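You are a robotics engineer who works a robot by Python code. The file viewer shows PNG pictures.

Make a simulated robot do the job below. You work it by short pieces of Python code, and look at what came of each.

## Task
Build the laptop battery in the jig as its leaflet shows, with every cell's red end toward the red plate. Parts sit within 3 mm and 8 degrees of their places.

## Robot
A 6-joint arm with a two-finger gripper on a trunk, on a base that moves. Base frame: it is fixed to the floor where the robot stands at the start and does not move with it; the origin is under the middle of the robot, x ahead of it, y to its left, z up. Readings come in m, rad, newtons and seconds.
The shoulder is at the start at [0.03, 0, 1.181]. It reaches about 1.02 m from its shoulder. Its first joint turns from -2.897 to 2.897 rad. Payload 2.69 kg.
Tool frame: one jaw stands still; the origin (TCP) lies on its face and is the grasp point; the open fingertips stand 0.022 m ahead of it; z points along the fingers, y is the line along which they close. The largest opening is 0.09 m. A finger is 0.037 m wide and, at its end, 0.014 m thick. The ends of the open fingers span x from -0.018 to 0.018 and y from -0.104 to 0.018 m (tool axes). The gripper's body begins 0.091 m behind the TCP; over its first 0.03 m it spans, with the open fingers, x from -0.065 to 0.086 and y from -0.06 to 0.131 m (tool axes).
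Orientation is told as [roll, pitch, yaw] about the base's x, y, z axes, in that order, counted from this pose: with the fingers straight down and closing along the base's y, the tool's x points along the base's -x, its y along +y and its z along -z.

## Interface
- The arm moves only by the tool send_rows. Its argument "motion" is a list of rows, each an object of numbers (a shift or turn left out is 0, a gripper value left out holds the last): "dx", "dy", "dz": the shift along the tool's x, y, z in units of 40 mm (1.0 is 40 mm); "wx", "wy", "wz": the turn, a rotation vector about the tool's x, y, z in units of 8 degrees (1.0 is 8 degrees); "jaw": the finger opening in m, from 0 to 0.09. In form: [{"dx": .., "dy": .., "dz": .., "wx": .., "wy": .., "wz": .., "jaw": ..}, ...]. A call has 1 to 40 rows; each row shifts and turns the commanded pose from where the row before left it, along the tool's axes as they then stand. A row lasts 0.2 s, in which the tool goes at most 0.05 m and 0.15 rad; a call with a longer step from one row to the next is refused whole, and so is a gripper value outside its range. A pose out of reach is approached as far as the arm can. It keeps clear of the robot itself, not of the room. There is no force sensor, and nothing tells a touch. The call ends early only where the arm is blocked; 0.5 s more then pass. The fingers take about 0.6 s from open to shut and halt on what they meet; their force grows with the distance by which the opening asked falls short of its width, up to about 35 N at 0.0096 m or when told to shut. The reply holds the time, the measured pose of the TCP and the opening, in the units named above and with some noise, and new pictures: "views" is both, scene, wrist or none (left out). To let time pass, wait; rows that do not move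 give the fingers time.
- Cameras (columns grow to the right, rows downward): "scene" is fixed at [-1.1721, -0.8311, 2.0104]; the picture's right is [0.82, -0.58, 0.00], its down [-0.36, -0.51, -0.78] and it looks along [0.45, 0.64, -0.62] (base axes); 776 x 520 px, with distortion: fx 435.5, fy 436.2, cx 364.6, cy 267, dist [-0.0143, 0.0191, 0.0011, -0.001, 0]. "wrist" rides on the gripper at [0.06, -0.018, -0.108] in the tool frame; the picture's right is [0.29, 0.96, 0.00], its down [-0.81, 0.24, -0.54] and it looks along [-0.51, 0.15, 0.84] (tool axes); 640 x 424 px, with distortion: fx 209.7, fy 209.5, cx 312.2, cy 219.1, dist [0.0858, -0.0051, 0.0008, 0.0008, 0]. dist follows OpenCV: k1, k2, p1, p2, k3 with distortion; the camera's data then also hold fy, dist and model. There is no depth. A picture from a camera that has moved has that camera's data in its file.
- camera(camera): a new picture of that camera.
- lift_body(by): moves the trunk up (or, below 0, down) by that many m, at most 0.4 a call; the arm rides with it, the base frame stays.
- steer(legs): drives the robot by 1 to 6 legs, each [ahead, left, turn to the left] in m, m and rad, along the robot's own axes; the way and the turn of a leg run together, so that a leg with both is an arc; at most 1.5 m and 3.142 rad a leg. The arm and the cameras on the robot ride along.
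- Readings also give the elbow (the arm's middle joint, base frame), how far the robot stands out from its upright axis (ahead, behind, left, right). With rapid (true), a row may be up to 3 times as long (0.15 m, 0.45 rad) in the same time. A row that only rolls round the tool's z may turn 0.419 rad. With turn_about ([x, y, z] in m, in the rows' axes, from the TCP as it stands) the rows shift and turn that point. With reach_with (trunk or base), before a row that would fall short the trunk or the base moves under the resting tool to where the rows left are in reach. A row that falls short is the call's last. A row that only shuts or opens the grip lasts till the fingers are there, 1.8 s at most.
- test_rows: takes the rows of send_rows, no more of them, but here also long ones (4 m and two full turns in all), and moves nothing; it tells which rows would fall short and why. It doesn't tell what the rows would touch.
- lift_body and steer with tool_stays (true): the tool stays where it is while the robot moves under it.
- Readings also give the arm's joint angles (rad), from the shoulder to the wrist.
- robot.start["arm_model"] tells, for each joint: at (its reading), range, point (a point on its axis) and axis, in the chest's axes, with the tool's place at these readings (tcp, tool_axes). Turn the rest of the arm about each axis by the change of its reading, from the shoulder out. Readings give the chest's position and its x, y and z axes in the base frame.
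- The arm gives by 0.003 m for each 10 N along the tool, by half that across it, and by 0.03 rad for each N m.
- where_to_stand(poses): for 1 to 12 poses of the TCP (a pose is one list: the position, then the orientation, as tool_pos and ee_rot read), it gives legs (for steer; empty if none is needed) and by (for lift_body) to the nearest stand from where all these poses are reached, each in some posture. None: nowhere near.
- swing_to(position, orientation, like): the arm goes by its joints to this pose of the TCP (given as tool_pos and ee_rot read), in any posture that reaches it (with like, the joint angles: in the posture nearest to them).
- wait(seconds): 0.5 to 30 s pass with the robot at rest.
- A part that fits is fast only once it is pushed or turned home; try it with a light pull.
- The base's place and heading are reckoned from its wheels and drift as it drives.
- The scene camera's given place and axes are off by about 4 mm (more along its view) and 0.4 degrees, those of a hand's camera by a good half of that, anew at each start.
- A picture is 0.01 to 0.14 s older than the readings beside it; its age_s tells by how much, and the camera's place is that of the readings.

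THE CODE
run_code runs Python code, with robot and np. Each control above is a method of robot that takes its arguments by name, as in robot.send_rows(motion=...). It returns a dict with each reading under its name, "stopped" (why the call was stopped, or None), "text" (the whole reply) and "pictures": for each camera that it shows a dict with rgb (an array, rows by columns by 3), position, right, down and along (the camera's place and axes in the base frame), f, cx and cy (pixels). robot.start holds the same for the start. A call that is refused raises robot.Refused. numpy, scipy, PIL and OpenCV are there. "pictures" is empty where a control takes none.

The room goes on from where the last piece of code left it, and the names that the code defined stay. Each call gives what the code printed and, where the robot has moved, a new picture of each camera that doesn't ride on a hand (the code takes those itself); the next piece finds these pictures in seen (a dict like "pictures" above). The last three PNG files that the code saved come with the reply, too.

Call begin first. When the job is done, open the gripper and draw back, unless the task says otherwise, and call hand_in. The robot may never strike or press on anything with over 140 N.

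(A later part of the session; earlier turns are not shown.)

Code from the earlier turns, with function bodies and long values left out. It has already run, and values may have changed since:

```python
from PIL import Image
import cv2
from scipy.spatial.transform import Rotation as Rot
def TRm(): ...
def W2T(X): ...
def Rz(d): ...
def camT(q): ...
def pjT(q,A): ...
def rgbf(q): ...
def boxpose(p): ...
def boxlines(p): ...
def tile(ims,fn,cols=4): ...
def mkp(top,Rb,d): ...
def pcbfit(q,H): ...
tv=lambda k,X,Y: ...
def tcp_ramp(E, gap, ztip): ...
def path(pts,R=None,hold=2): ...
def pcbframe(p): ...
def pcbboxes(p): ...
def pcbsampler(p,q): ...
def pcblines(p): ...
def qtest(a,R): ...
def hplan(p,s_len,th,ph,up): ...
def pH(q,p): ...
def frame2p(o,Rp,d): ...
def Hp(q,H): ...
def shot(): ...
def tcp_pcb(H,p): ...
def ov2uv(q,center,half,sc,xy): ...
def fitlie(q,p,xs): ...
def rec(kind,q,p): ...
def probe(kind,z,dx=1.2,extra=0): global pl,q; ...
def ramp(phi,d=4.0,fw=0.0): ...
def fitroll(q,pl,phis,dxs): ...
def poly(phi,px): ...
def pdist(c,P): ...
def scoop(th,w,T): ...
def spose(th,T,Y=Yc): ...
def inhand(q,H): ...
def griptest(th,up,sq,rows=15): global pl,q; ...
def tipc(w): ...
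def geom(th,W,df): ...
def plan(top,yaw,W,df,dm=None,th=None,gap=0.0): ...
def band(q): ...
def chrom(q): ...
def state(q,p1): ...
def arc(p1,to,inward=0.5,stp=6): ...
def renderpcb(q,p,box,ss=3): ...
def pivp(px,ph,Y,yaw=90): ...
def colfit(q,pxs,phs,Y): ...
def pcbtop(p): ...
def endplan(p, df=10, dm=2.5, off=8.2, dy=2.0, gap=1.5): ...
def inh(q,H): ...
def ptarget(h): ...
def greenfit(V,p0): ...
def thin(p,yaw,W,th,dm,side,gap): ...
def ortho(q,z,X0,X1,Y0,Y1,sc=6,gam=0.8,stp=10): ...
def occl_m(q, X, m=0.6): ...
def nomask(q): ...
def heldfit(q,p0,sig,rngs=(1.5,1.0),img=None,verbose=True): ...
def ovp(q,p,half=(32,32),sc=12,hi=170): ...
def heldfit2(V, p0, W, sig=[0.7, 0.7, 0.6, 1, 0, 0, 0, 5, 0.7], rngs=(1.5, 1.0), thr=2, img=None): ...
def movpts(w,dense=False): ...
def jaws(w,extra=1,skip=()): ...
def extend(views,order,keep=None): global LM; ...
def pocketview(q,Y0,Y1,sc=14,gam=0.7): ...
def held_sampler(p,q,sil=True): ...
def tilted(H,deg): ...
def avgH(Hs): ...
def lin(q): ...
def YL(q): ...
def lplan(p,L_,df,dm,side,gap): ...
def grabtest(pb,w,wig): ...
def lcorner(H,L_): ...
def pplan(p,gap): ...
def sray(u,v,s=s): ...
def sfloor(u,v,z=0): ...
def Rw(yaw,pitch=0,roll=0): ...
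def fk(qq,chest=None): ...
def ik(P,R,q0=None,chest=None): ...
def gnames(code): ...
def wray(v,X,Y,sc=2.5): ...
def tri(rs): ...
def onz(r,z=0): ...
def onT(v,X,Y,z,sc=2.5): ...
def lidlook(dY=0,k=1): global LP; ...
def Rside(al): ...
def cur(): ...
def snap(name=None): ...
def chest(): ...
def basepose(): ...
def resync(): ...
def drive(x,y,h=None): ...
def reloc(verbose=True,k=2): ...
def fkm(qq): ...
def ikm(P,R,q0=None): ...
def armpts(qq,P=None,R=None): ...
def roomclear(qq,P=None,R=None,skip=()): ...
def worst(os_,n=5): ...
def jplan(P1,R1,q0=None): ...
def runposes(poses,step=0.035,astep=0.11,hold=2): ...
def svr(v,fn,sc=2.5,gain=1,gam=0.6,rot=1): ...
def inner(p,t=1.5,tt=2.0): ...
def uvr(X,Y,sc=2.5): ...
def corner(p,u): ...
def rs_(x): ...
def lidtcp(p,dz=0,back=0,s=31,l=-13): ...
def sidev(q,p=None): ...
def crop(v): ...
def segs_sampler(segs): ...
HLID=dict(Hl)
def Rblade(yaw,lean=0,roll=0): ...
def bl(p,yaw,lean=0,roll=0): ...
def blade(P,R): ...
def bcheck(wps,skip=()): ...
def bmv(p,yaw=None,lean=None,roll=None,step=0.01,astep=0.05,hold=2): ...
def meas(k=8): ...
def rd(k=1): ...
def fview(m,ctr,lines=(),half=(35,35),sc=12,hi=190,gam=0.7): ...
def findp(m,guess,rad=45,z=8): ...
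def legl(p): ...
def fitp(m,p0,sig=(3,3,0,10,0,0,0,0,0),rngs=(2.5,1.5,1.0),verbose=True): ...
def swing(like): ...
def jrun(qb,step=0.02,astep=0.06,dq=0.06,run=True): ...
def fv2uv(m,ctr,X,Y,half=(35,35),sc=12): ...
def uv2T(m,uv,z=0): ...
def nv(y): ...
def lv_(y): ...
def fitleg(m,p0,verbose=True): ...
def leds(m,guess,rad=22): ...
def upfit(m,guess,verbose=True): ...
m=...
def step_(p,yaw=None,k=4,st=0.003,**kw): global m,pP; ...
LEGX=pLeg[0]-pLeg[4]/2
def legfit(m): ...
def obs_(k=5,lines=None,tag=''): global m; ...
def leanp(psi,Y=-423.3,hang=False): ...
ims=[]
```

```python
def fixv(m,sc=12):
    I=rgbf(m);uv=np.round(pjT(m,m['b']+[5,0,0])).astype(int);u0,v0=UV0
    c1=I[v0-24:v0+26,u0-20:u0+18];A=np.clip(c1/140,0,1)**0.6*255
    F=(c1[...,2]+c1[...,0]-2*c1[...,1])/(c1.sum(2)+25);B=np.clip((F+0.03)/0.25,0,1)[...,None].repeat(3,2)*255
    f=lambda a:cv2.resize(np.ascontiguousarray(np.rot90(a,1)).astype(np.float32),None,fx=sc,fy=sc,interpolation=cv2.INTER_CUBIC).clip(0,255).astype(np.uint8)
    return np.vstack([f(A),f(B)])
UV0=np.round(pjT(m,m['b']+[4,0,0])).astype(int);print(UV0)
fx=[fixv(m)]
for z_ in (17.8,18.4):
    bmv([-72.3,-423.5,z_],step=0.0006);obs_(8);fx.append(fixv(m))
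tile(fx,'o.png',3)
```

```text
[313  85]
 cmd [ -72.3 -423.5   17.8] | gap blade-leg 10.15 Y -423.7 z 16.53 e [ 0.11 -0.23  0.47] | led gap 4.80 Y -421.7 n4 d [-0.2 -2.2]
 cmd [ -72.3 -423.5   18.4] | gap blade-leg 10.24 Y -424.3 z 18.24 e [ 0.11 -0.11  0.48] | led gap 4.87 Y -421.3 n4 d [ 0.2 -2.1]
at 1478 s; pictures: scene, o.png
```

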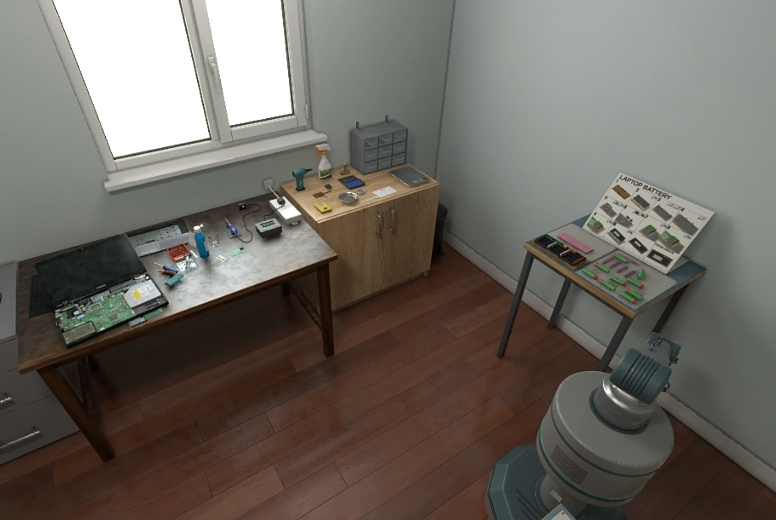

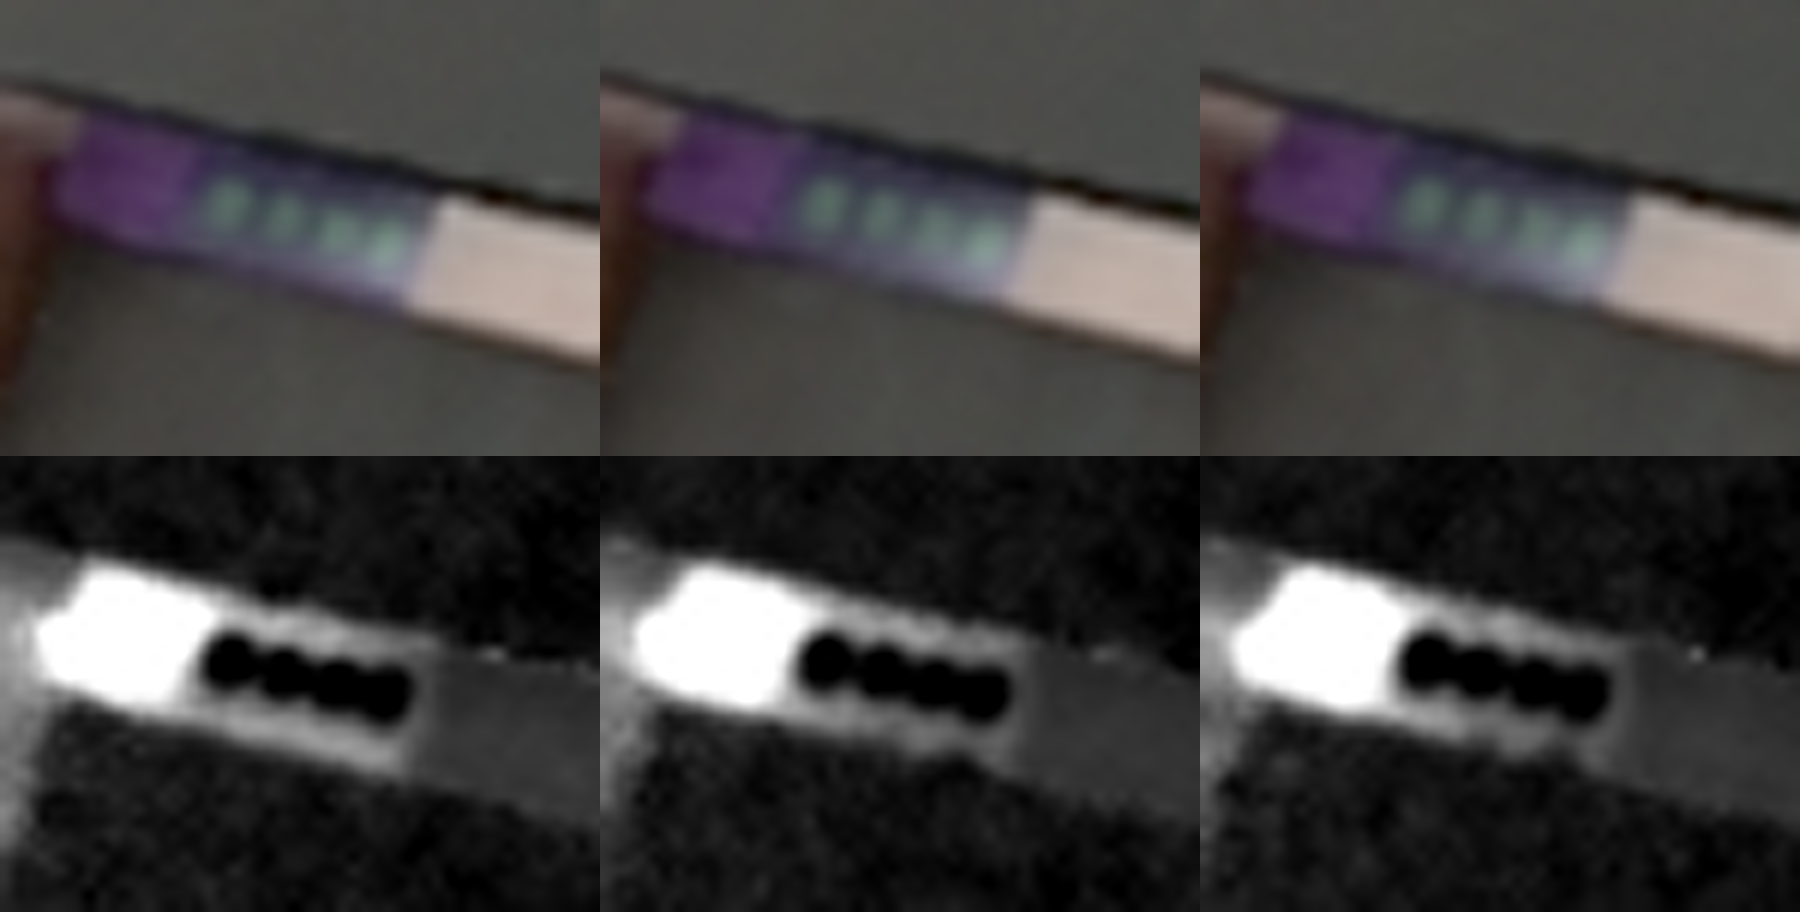

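```python
def ledhand(m):
    U=leds(m,m['b']+[5,0,0]);return U.mean(0).round(2),len(U)
print(ledhand(m));fx=[]
for z_ in (19.5,21,23):
    bmv([-72.3,-423.5,z_],step=0.001);obs_(6);print(ledhand(m));fx.append(fixv(m))
tile(fx,'o.png',3)
```

```text
(array([311.59,  86.25]), 4)
 cmd [ -72.3 -423.5   19.5] | gap blade-leg 10.48 Y -425.2 z 19.14 e [ 0.11 -0.04  0.39] | led gap 4.99 Y -416.0 n2 d [-0.3 -1.4]
(array([310.43,  90.87]), 2)
 cmd [ -72.3 -423.5   21. ] | gap blade-leg 10.44 Y -424.3 z 20.67 e [ 0.05 -0.14  0.44] | led gap 5.09 Y -420.8 n4 d [ 0.2 -1.7]
(array([311.76,  85.64]), 4)
 cmd [ -72.3 -423.5   23. ] | gap blade-leg 10.26 Y -424.4 z 22.57 e [0.12 0.03 0.4 ] | led gap 5.05 Y -420.5 n4 d [-0.3 -0.8]
(array([312.09,  84.83]), 4)
at 1481 s; pictures: scene, o.png
```

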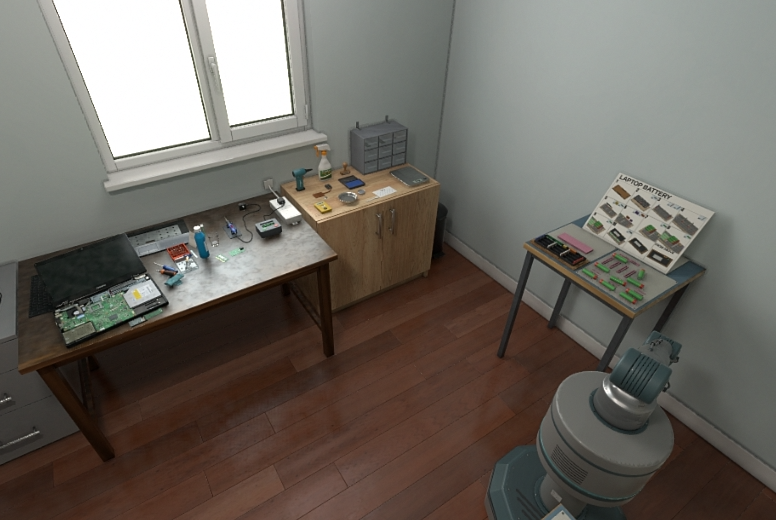

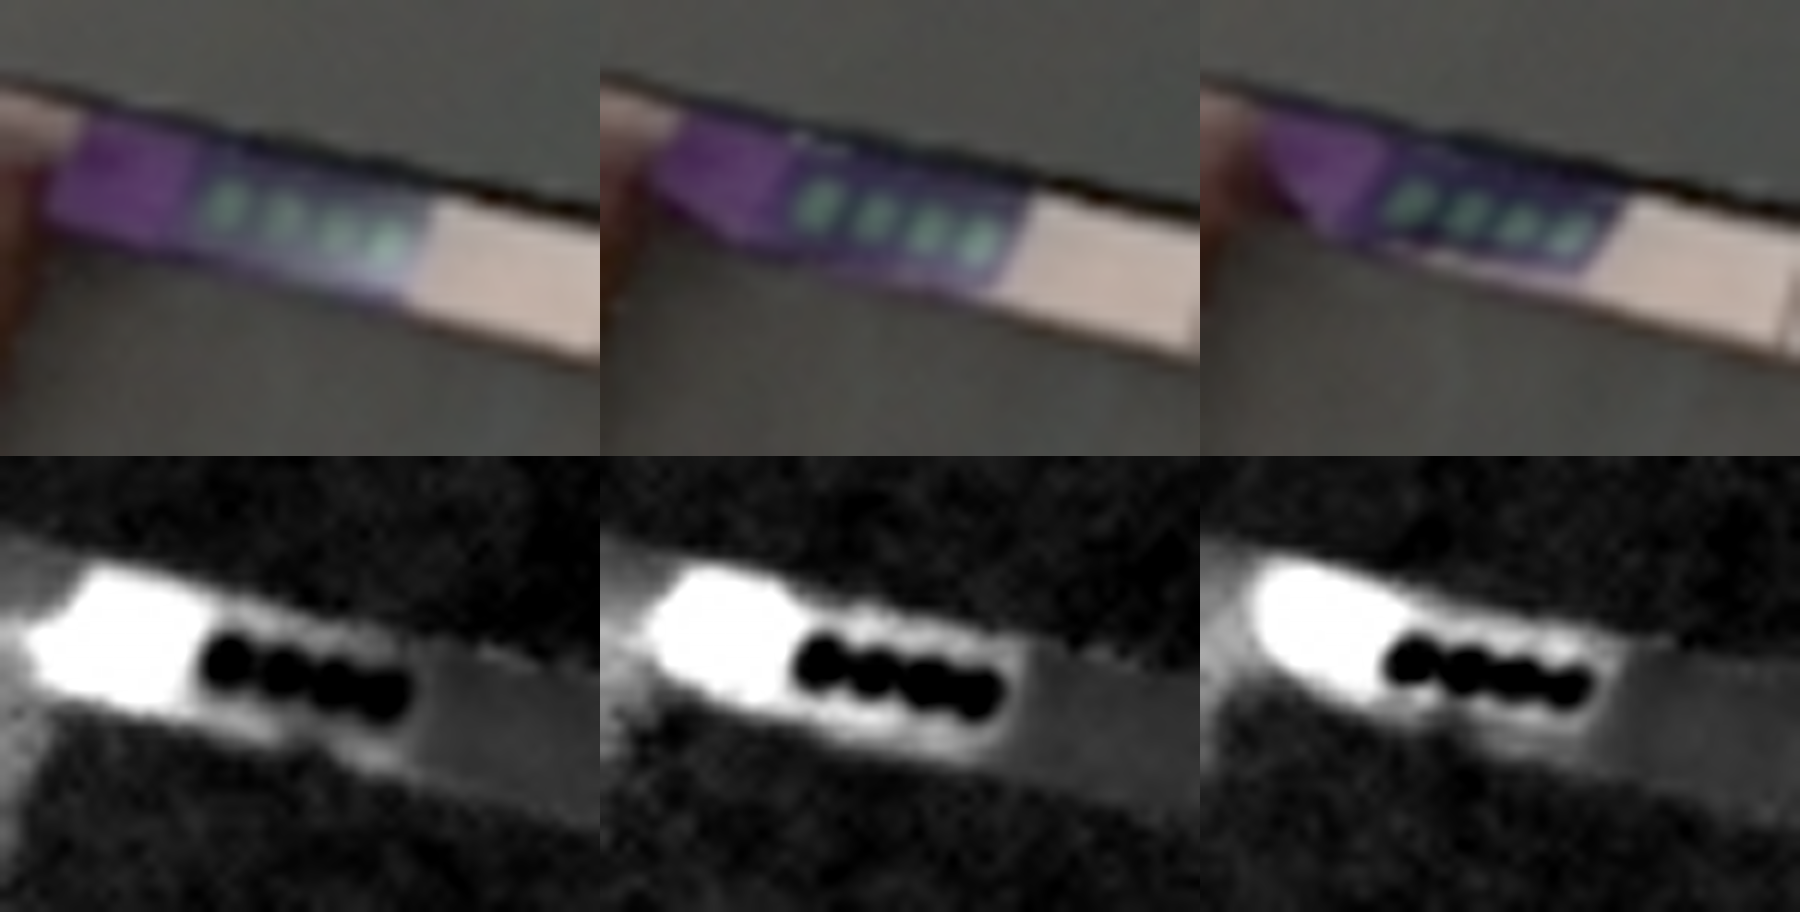

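```python
def leanp2(x):
    psi,h,Y,dx,yw=x;p=leanp(psi,Y);p[2]+=h;p[0]+=dx
    c_,Rb,d=boxpose(p);return mkp(p[:3],Rz(yw)@Rb,d)
FACES=[(0,1),(0,-1),(1,1),(1,-1),(2,1),(2,-1)]
def render(m,p,box,ss=6):
    u0,v0,W_,H_=box;c_,Rb,d=boxpose(p);C=camT(m)[0];out=[]
    def poly(P3):
        uv=(pjT(m,P3)-[u0,v0]+0.5)*ss-0.5;a=np.zeros((H_*ss,W_*ss),np.uint8);cv2.fillConvexPoly(a,np.round(uv*16).astype(np.int32),255,cv2.LINE_AA,4)
        return cv2.GaussianBlur(cv2.resize(a.astype(np.float32)/255,(W_,H_),interpolation=cv2.INTER_AREA),(0,0),0.75)
    for ax,sg in FACES:
        n=Rb[:,ax]*sg;fc=c_+n*d[ax]/2
        if (C-fc)@n<=0: out.append(np.zeros((H_,W_),np.float32));continue
        b,e=[k for k in range(3) if k!=ax];out.append(poly(np.array([fc+Rb[:,b]*d[b]/2*i+Rb[:,e]*d[e]/2*j for i,j in((1,1),(1,-1),(-1,-1),(-1,1))])))
    top=c_+Rb[:,2]*d[2]/2
    out.append(sum(poly(np.array([top+Rb[:,0]*(s+1.5*i)+Rb[:,1]*2.2*j for i,j in((1,1),(1,-1),(-1,-1),(-1,1))])) for s in(-7.5,-2.5,2.5,7.5))*(1.0 if out[4].max()>0 else 0))
    return out
def lidmask(m,box,marg=1.0):
    u0,v0,W_,H_=box;P3=W2T(m['P'])+np.array([HLID['t']+HLID['R']@[x,y,z] for x in np.linspace(-110,110,12) for y in(-44,44) for z in(0,-11.6)])@(TRm().T@m['R']).T
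    a=np.zeros((H_*4,W_*4),np.uint8);cv2.fillConvexPoly(a,cv2.convexHull(np.round(((pjT(m,P3)-[u0,v0]+0.5)*4-0.5)*16).astype(np.int32)),255,cv2.LINE_8,4)
    k=int(2*marg*4+1);return cv2.resize(cv2.dilate(a,np.ones((k,k))).astype(np.float32)/255,(W_,H_),interpolation=cv2.INTER_AREA)
def feats(I):
    s=I.sum(2)+25;return np.stack([(I[...,2]-I[...,1])/s*3,(I[...,1]-I[...,0])/s*1.5,0.12*np.log(s)],2)
def rfit(m,x0,par=leanp2,sig=(15,3,3,0.7,3),steps=(1.5,0.3,0.3,0.25,1.0),off=None,its=8,verbose=True):
    off=m.get('d',np.zeros(3)) if off is None else off
    mk=lambda x:par(x)+np.r_[off,np.zeros(6)]
    x=np.array(x0,float);x0=x.copy();uv=np.round(pjT(m,boxpose(mk(x))[0])).astype(int);box=(uv[0]-14,uv[1]-21,29,43)
    F=feats(rgbf(m)[box[1]:box[1]+box[3],box[0]:box[0]+box[2]]);lm=lidmask(m,box)
    def res(x,sel):
        L=render(m,mk(x),box);A=np.stack(L+[np.ones_like(L[0])],2)[sel];y=F[sel][:,:2]
        co=np.linalg.solve(A.T@A+1e-2*np.eye(A.shape[1]),A.T@y);return np.r_[((A@co-y)/0.06).ravel(),(x-x0)/np.array(sig)]
    for it in range(its):
        sil=sum(render(m,mk(x),box)[:6]);sel=(cv2.dilate((sil>0.3).astype(np.uint8),np.ones((7,7)))>0)&(lm<0.3)
        r=res(x,sel);J=np.stack([(res(x+np.eye(len(x))[i]*steps[i],sel)-res(x-np.eye(len(x))[i]*steps[i],sel))/(2*steps[i]) for i in range(len(x))],1)
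        x=x-np.linalg.solve(J.T@J,J.T@r)
    if verbose: print('rfit',x.round(2),'sd',np.sqrt(np.diag(np.linalg.inv(J.T@J))).round(2),'rms %.2f'%np.sqrt((r**2).mean()))
    return x,mk(x)
for psi0 in (18,30,40): xs,ps_=rfit(m,[psi0,3,-423.2,0,0])
Image.fromarray(np.hstack([fview(m,boxpose(ps_)[0],L,half=(20,26),sc=16,hi=140,gam=0.6) for L in([],boxlines(ps_))])).save('o.png')
```

```text
rfit [  20.35   -7.03 -417.1    -0.13    5.56] sd [0.72 0.93 0.52 0.05 0.38] rms 0.93
rfit [  19.76   -9.57 -415.7    -0.08    5.52] sd [0.72 0.81 0.44 0.05 0.39] rms 0.93
rfit [  20.34   -6.95 -417.15   -0.12    5.54] sd [0.72 0.83 0.47 0.05 0.38] rms 0.93
at 1481 s; pictures: o.png
```

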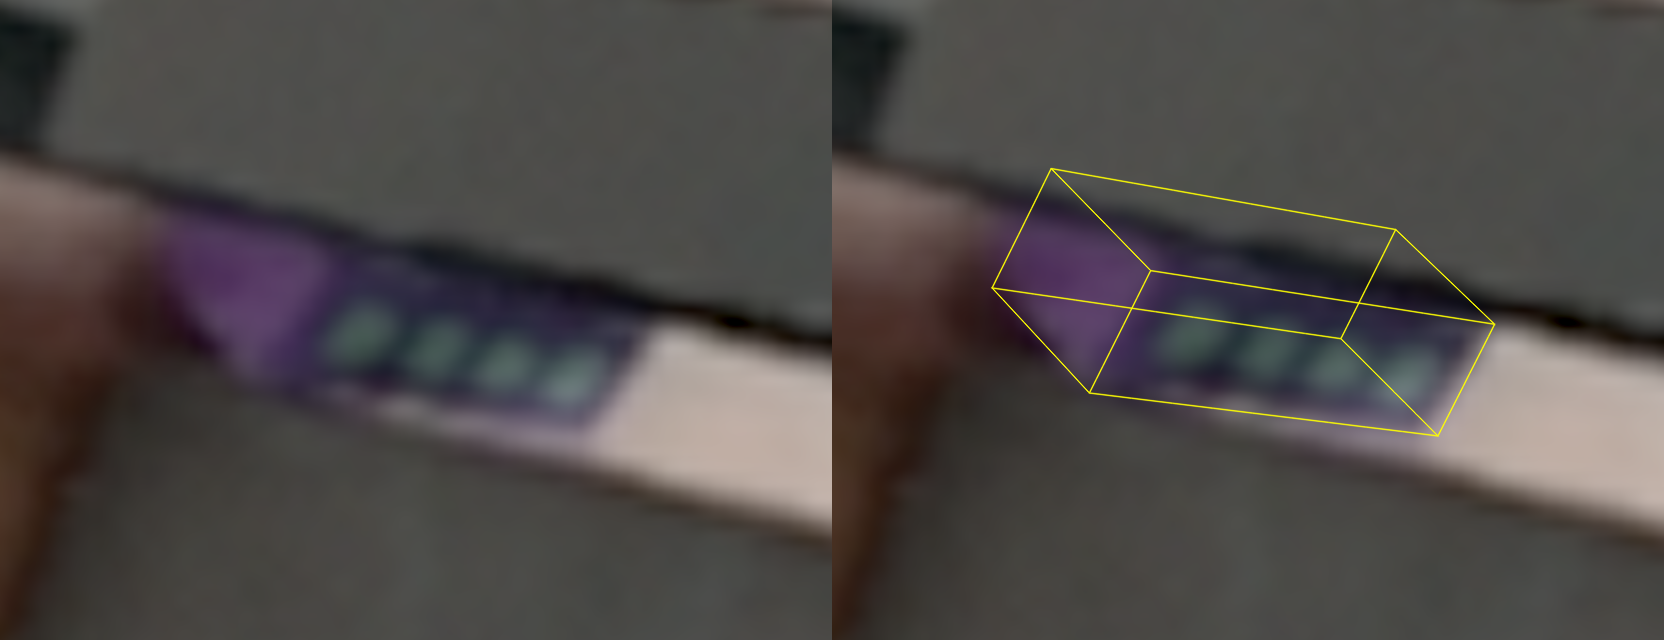

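```python
fx=[]
bmv([-72.3,-423.5,18],step=0.001);obs_(4);print(ledhand(m));fx.append(fixv(m))
bmv([-72.3,-423.5,13],step=0.001);bmv([-75.5,-423.5,13],step=0.001);bmv([-75.5,-423.5,15.6],step=0.001);obs_(4);print(ledhand(m));fx.append(fixv(m))
bmv([-72.5,-423.5,15.6],step=0.001);obs_(6);print(ledhand(m));fx.append(fixv(m))
tile(fx,'o.png',3)
```

```text
cmd [ -72.3 -423.5   18. ] | gap blade-leg 7.56 Y -423.2 z 18.45 e [0.14 0.28 0.37] | led gap 4.08 Y -405.4 n4 d [-0.4 -1.2]
(array([310.23,  99.74]), 4)
 cmd [ -75.5 -423.5   15.6] | gap blade-leg 9.73 Y -424.5 z 16.89 e [0.07 0.56 0.13] | led gap 6.61 Y -411.4 n4 d [-0.5 -0.6]
(array([311.33,  96.04]), 4)
 cmd [ -72.5 -423.5   15.6] | gap blade-leg 9.93 Y -424.5 z 16.41 e [0.01 0.32 0.19] | led gap 7.75 Y -410.6 n4 d [ 0.4 -0.9]
(array([311.95,  96.91]), 4)
at 1488 s; pictures: scene, o.png
```

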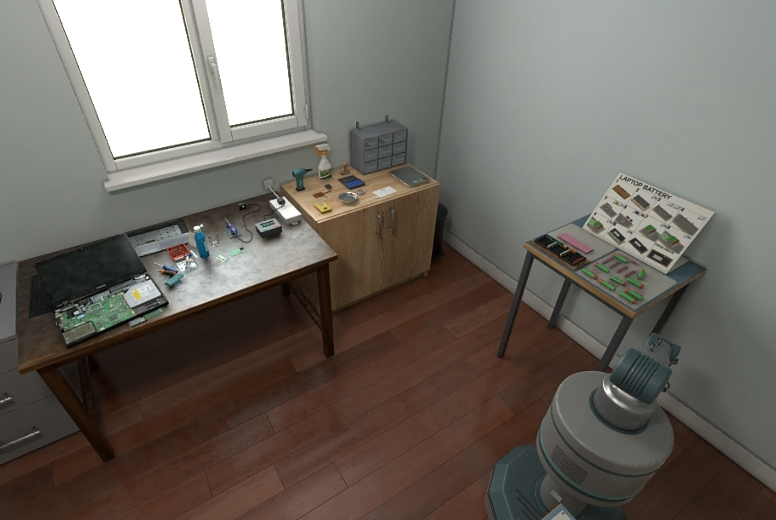

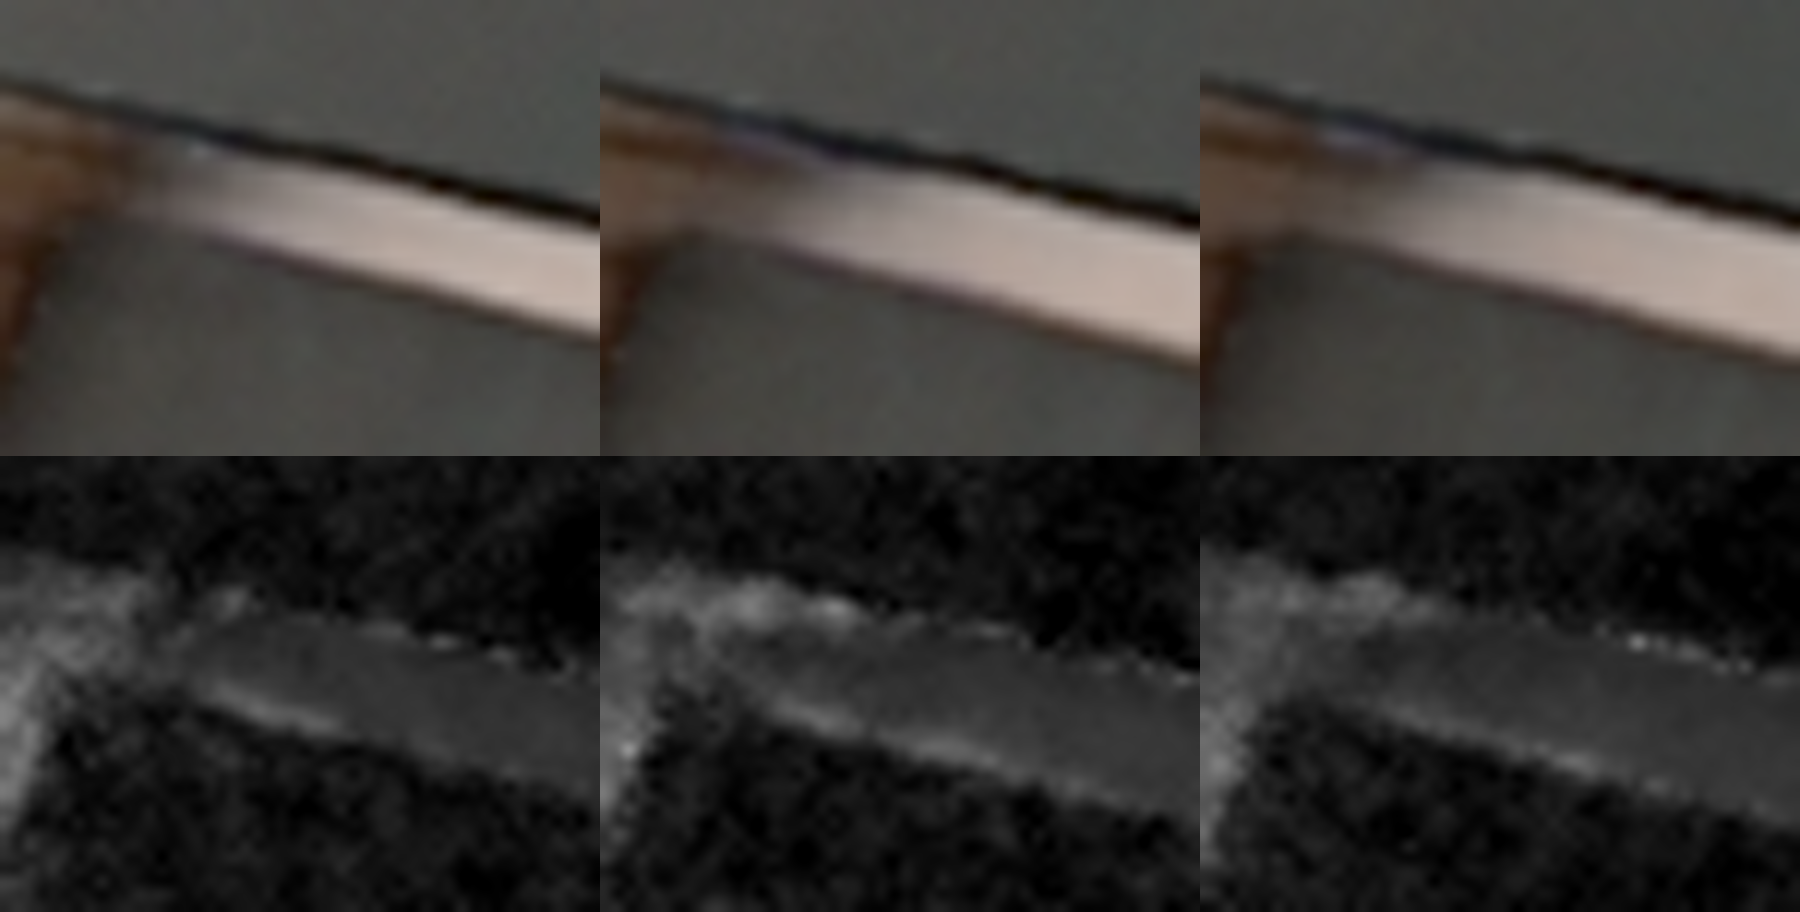

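```python
bmv([-74,-423.5,32],step=0.004);bmv([-125,-424,32],step=0.01);m=rd(8);m['d']=np.r_[legfit(m),0];print(m['bb'],m['d'])
pc,fm=findp(m,[-78,-424,6],z=6);print(pc-m['d'],fm)
Image.fromarray(fview(m,pc,half=(32,36),sc=14,hi=170,gam=0.6)).save('o.png')
```

```text
[-123.7432 -425.32     32.6784] [-0.6694 -0.8296  0.    ]
[ -74.9117 -424.0537    6.    ] 30.09354
at 1491 s; pictures: scene, o.png
```

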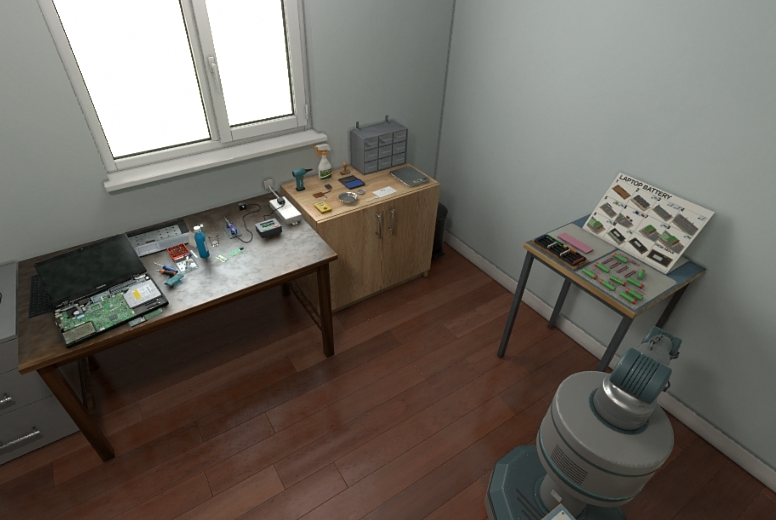

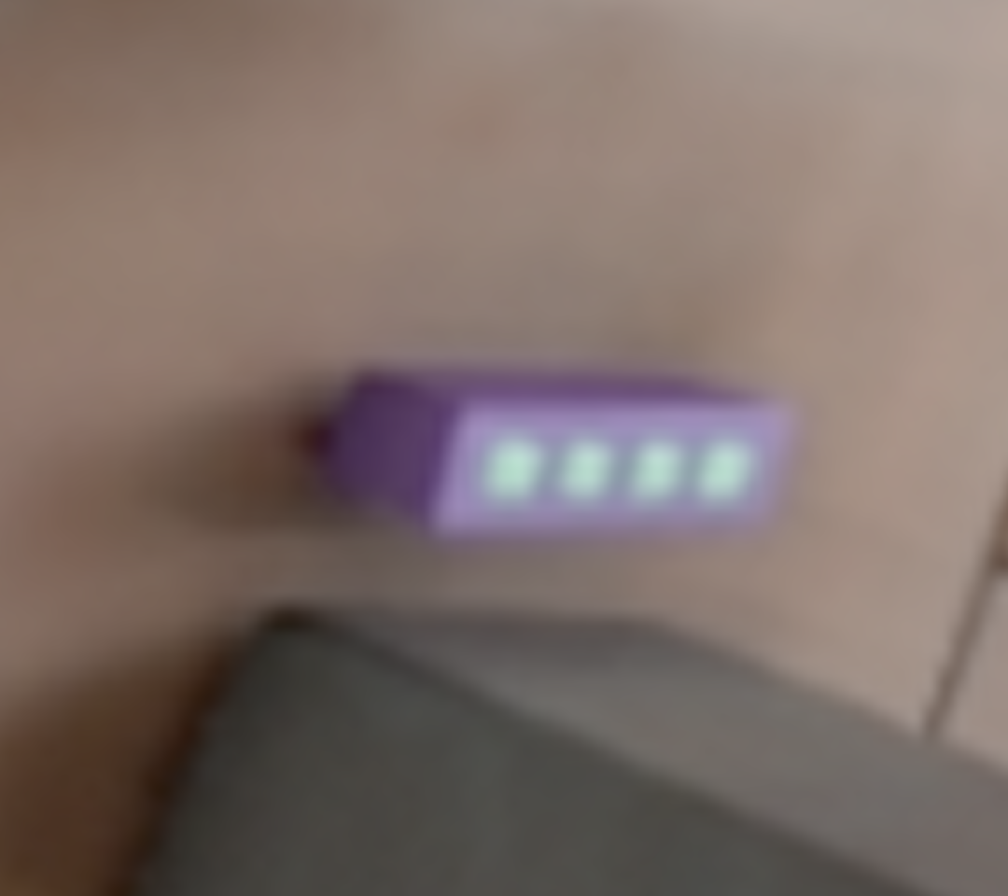

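```python
def tiltfit(m,psi0=15,verbose=False):
    x,p=rfit(m,[psi0,0.5,-423.3,0,0],sig=(20,1.0,3,0.7,3),its=5,verbose=verbose);return x.round(1)
fx=[];ims=[]
bmv([-88,-423.5,32],step=0.01);bmv([-88,-423.5,3],step=0.004);bmv([-77,-423.5,3],step=0.002);bmv([-73.3,-423.5,3],step=0.001);obs_(4);print(ledhand(m),tiltfit(m,0))
bmv([-77,-423.5,3],step=0.002);bmv([-77,-423.5,14.5],step=0.003);obs_(4);fx.append(fixv(m,9))
bmv([-73.6,-423.5,14.5],step=0.001);obs_(5);print(ledhand(m),tiltfit(m,0));fx.append(fixv(m,9))
for z_ in (15.7,16.9):
    bmv([-73.6,-423.5,z_],step=0.0006);obs_(5);print(ledhand(m),tiltfit(m,8));fx.append(fixv(m,9))
tile(fx,'o.png',4)
```

```text
cmd [ -73.3 -423.5    3. ] | gap blade-leg 10.60 Y -422.6 z 2.53 e [ 0.05 -0.17  0.2 ] | led gap 4.78 Y -415.1 n3 d [-1.  -2.3]
(array([308.38,  98.15]), 3) [  16.3   -4.9 -417.5    0.7    8.8]
 cmd [ -77.  -423.5   14.5] | gap blade-leg 14.38 Y -423.8 z 12.92 e [ 0.06 -0.22  0.22] | led gap 5.33 Y -419.8 n4 d [ 0.1 -1.8]
 cmd [ -73.6 -423.5   14.5] | gap blade-leg 11.61 Y -424.7 z 14.65 e [ 0.08 -0.14  0.21] | led gap 5.25 Y -417.3 n3 d [-0.9 -1.4]
(array([309.42,  91.74]), 3) [   0.1   -0.  -420.2    0.4   -2. ]
 cmd [ -73.6 -423.5   15.7] | gap blade-leg 12.85 Y -425.4 z 16.02 e [-0.   -0.11  0.18] | led gap 5.62 Y -420.3 n4 d [-0.1 -1.1]
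(array([309.36,  88.58]), 4) [  -0.1    1.6 -421.4   -0.2    1. ]
 cmd [ -73.6 -423.5   16.9] | gap blade-leg 13.78 Y -425.9 z 15.90 e [ 0.05 -0.13  0.19] | led gap 5.50 Y -420.2 n4 d [-0.3 -1.4]
(array([308.35,  88.91]), 4) [   1.3    1.7 -421.4    0.5   -1.1]
at 1503 s; pictures: scene, o.png
```

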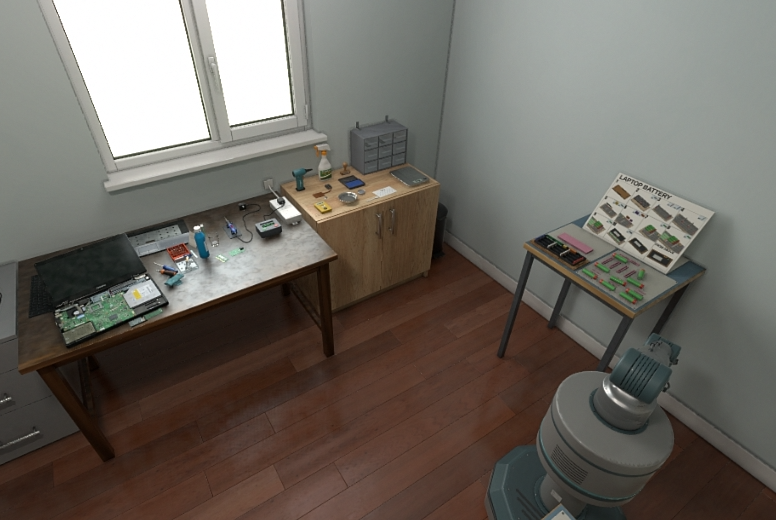

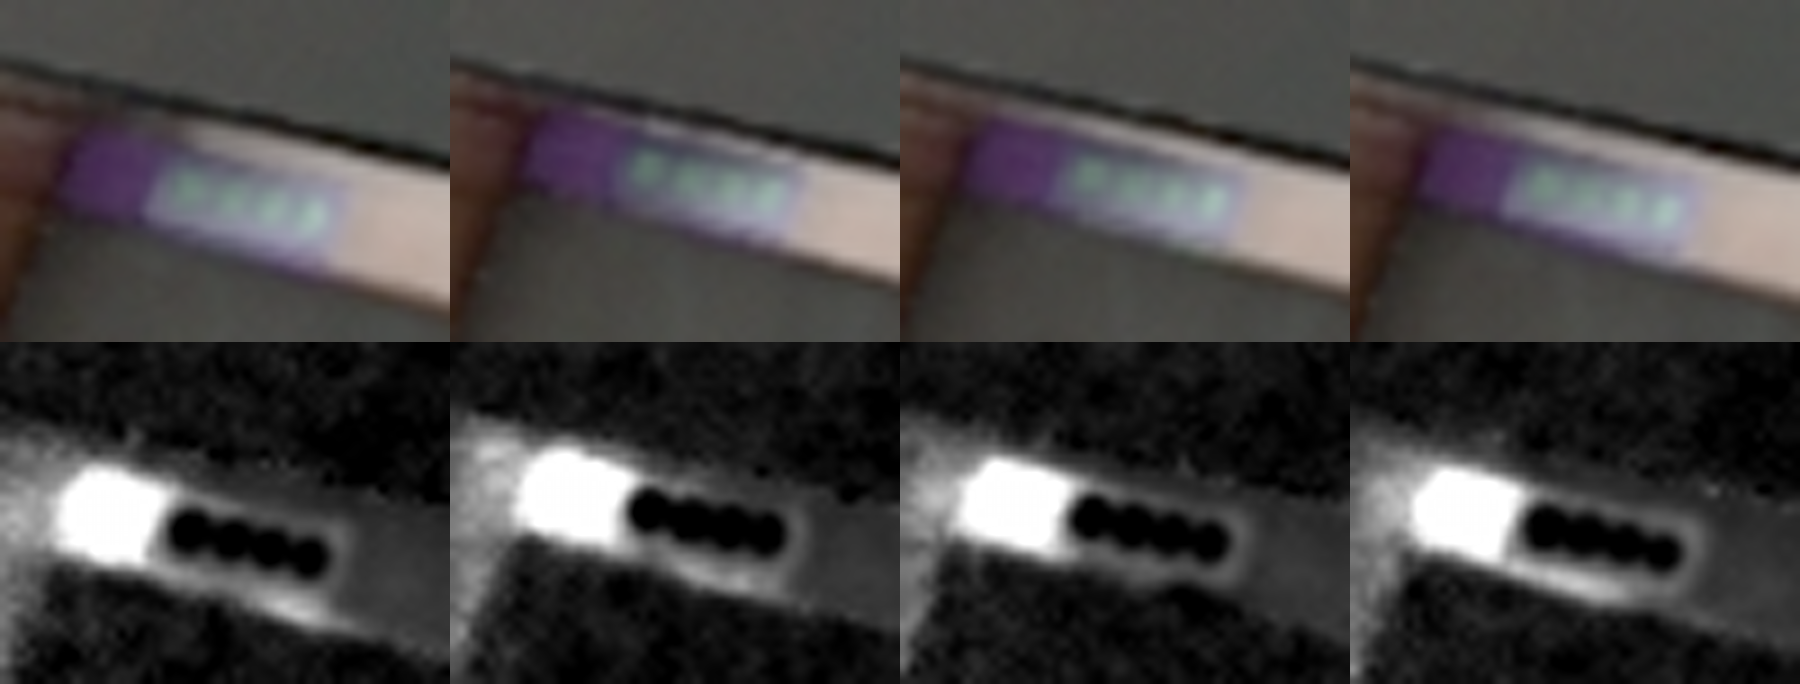

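```python
fx=[];ims=[];YB=-421.5
bmv([-76,YB,12],step=0.002);bmv([-76,YB,14.2],step=0.001);bmv([-73.3,YB,14.2],step=0.001);obs_(4)
def gap_(): return LEGX-(m['b']-m['d'])[0]
XB=-73.3
for i in range(4):
    if gap_()<10.6: break
    XB+=min(1.5,gap_()-10.3+0.3);bmv([XB,YB,14.2],step=0.001);obs_(4)
XB+=1.0;bmv([XB,YB,14.2],step=0.001);obs_(4);fx.append(fixv(m,9))
for z_ in (15.4,16.6,17.8):
    bmv([XB,YB,z_],step=0.0006);obs_(5);print(ledhand(m),tiltfit(m,10));fx.append(fixv(m,9))
    if gap_()>11.2 or gap_()<9.3: break
tile(fx,'o.png',4)
```

```text
cmd [ -73.3 -421.5   14.2] | gap blade-leg 11.97 Y -423.2 z 12.96 e [ 0.05 -0.1   0.21] | led gap 5.16 Y -420.2 n4 d [ 0.1 -1. ]
 cmd [ -71.8 -421.5   14.2] | gap blade-leg 11.06 Y -423.1 z 12.92 e [ 0.02 -0.21  0.22] | led gap 5.40 Y -420.4 n4 d [-0.5 -3. ]
 cmd [ -70.7 -421.5   14.2] | gap blade-leg 10.34 Y -420.8 z 13.18 e [ 0.08 -0.25  0.16] | led gap 4.72 Y -415.3 n3 d [-0.8 -1.1]
 cmd [ -69.7 -421.5   14.2] | gap blade-leg 10.34 Y -422.5 z 13.02 e [ 0.11 -0.32  0.14] | led gap 5.02 Y -419.7 n4 d [ 0.8 -1.6]
 cmd [ -69.7 -421.5   15.4] | gap blade-leg 9.76 Y -421.0 z 15.88 e [ 0.12 -0.53  0.21] | led gap 4.40 Y -412.7 n2 d [-0.2 -2. ]
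(array([310.22,  92.21]), 2) [   8.    -5.5 -417.1    1.     4.5]
 cmd [ -69.7 -421.5   16.6] | gap blade-leg 9.84 Y -423.8 z 16.23 e [ 0.21 -0.32  0.4 ] | led gap 4.90 Y -417.7 n3 d [ 0.6 -1.1]
(array([311.04,  90.25]), 3) [   1.3    4.  -423.     0.5   -0. ]
 cmd [ -69.7 -421.5   17.8] | gap blade-leg 9.88 Y -423.4 z 17.18 e [ 0.14 -0.35  0.4 ] | led gap 4.77 Y -414.7 n2 d [-1.  -1.2]
(array([310.48,  92.01]), 2) [   6.6    1.5 -421.5    0.6   -0.8]
at 1513 s; pictures: scene, o.png
```

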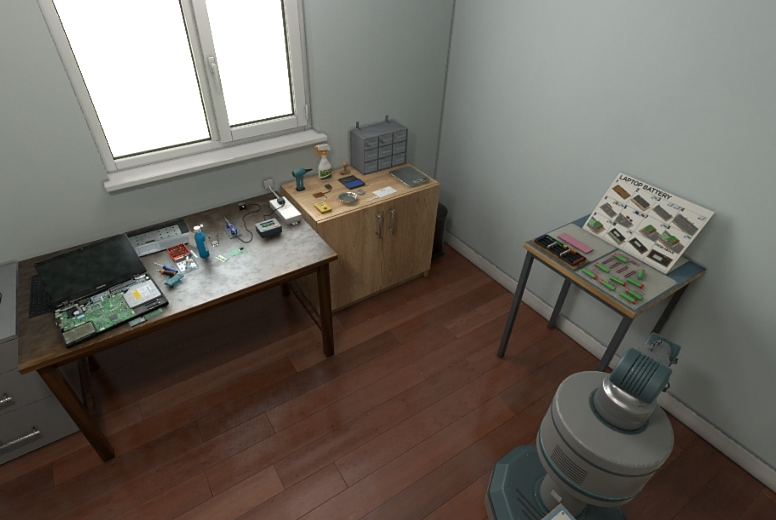

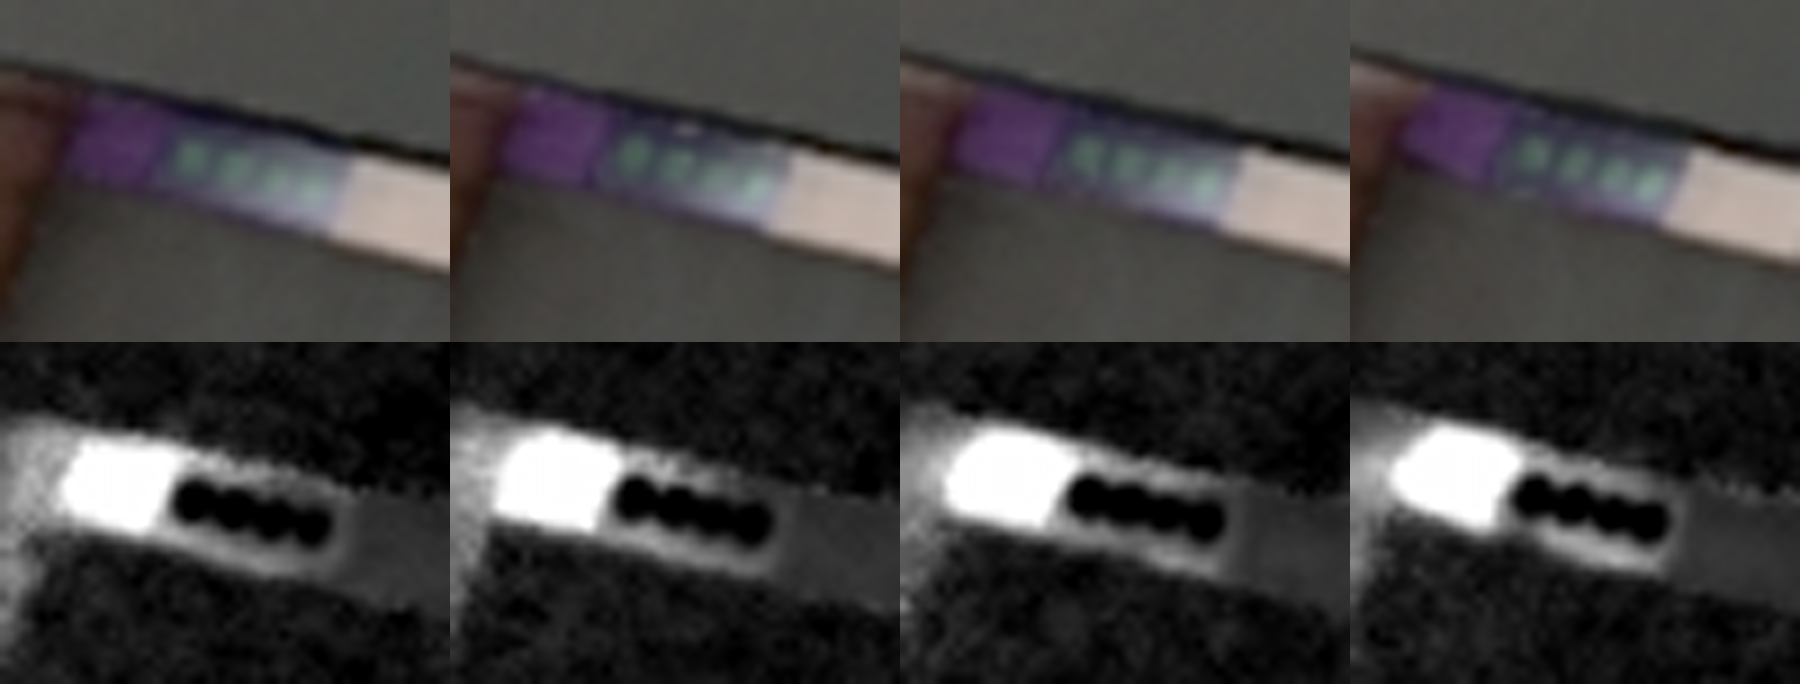

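```python
fx=[];psi_=8
for z_ in (18.7,19.5,20.3,21.1):
    bmv([XB,YB,z_],step=0.0004);obs_(5);x_=tiltfit(m,psi_+5);psi_=x_[0];print(x_);fx.append(fixv(m,9))
    if gap_()>11.2 or gap_()<9.2: break
tile(fx,'o.png',4)
```

```text
cmd [ -69.7 -421.5   18.7] | gap blade-leg 9.78 Y -423.5 z 18.32 e [ 0.24 -0.35  0.37] | led gap 4.77 Y -414.5 n2 d [ 1.1 -1.1]
[   4.5    1.1 -420.9    0.7   -0.2]
 cmd [ -69.7 -421.5   19.5] | gap blade-leg 9.78 Y -423.6 z 19.03 e [ 0.19 -0.35  0.49] | led gap 4.77 Y -413.9 n2 d [-0.5 -1.2]
[   4.6    0.9 -420.3    0.5    0.6]
 cmd [ -69.7 -421.5   20.3] | gap blade-leg 9.80 Y -423.2 z 19.15 e [ 0.21 -0.38  0.41] | led gap 4.70 Y -413.6 n2 d [-0.7 -1. ]
[   2.5    0.8 -420.3    0.6   -0.4]
 cmd [ -69.7 -421.5   21.1] | gap blade-leg 9.73 Y -423.0 z 19.20 e [ 0.18 -0.23  0.3 ] | led gap 4.65 Y -413.7 n2 d [ 0.4 -2. ]
[   4.4   -1.7 -419.     0.7    1.1]
at 1519 s; pictures: scene, o.png
```

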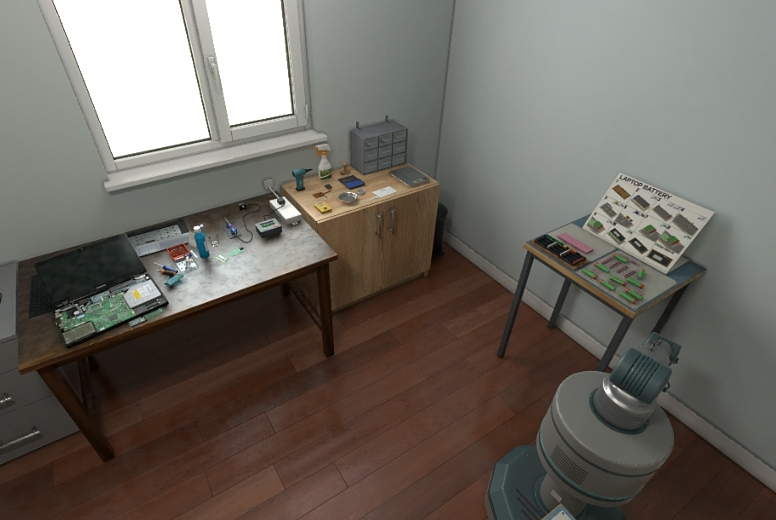

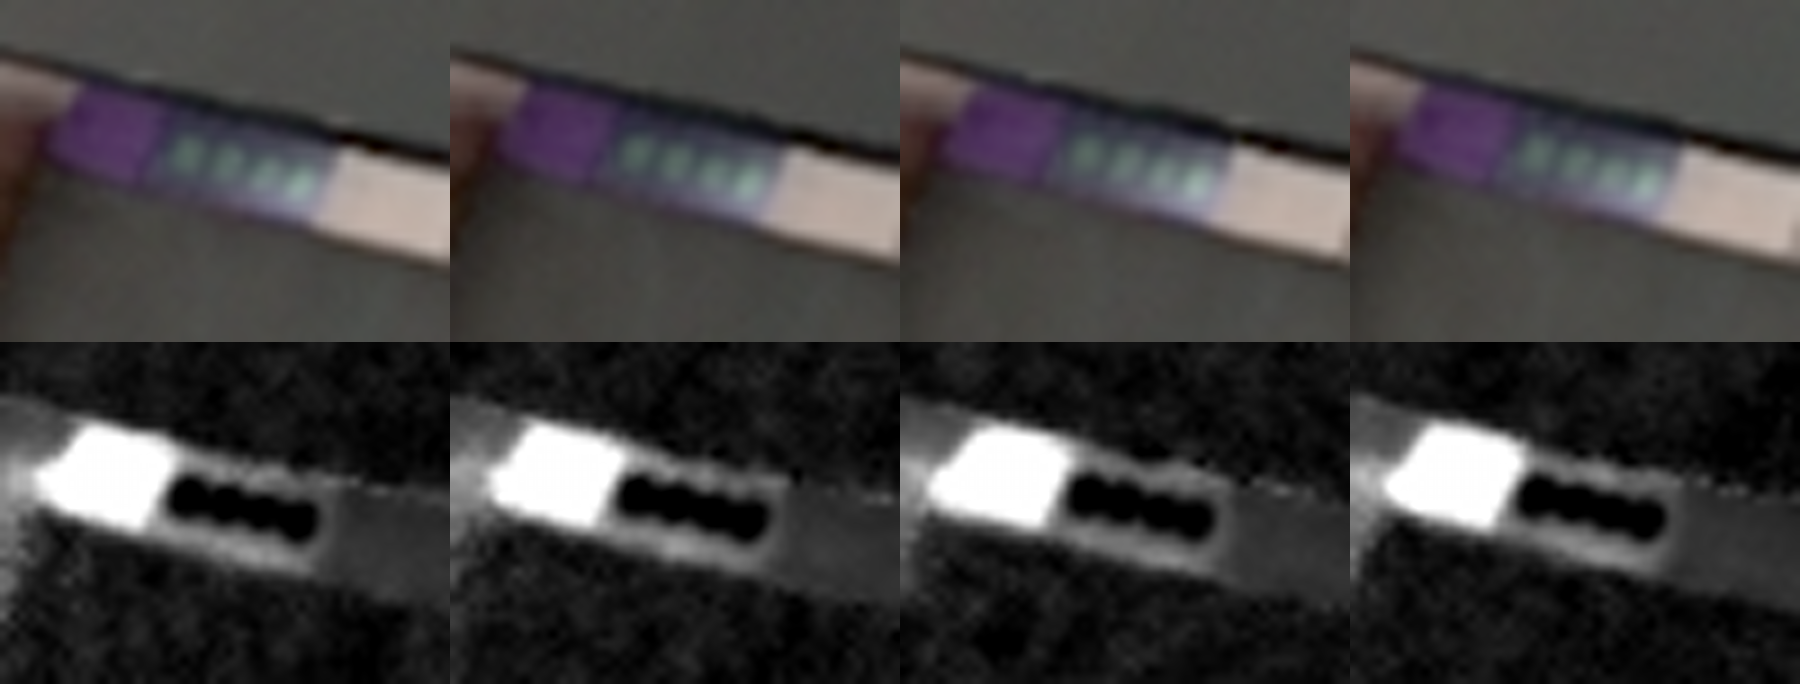

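```python
fx=[];YB=-420.5
bmv([XB,-421.5,13],step=0.0006);bmv([-76,-421.5,13],step=0.001);obs_(4);print(tiltfit(m,0));fx.append(fixv(m,9))
bmv([-77,YB,4],step=0.002)
for z_ in (2.5,1.5,0.7,0.0,-0.7):
    bmv([-77,YB,z_],step=0.001);m=rd(1);print(z_,m['bb'].round(2),m['ee'].round(2))
obs_(4);fx.append(fixv(m,9));tile(fx,'o.png',2)
```

```text
cmd [ -76.  -421.5   13. ] | gap blade-leg 11.55 Y -423.6 z 12.25 e [0.15 0.41 0.44] | led gap 5.40 Y -420.0 n4 d [-0.7 -0.4]
[  -4.5   -0.8 -419.6    0.    -5.6]
2.5 [ -74.94 -422.87    1.61] [ 0.13 -0.1   0.13]
1.5 [ -74.26 -423.18   -0.13] [ 0.21 -0.07  0.25]
0.7 [ -74.23 -423.22   -0.12] [ 0.2  -0.07  0.24]
0.0 [ -74.83 -423.92    0.11] [ 0.03 -0.05  0.42]
-0.7 [ -74.79 -423.91    0.11] [ 0.03 -0.05  0.42]
 cmd [ -77.  -420.5   -0.7] | gap blade-leg 14.73 Y -422.1 z 0.11 e [ 0.03 -0.05  0.42] | led gap 5.30 Y -420.0 n4 d [-1.1 -2.1]
at 1529 s; pictures: scene, o.png
```

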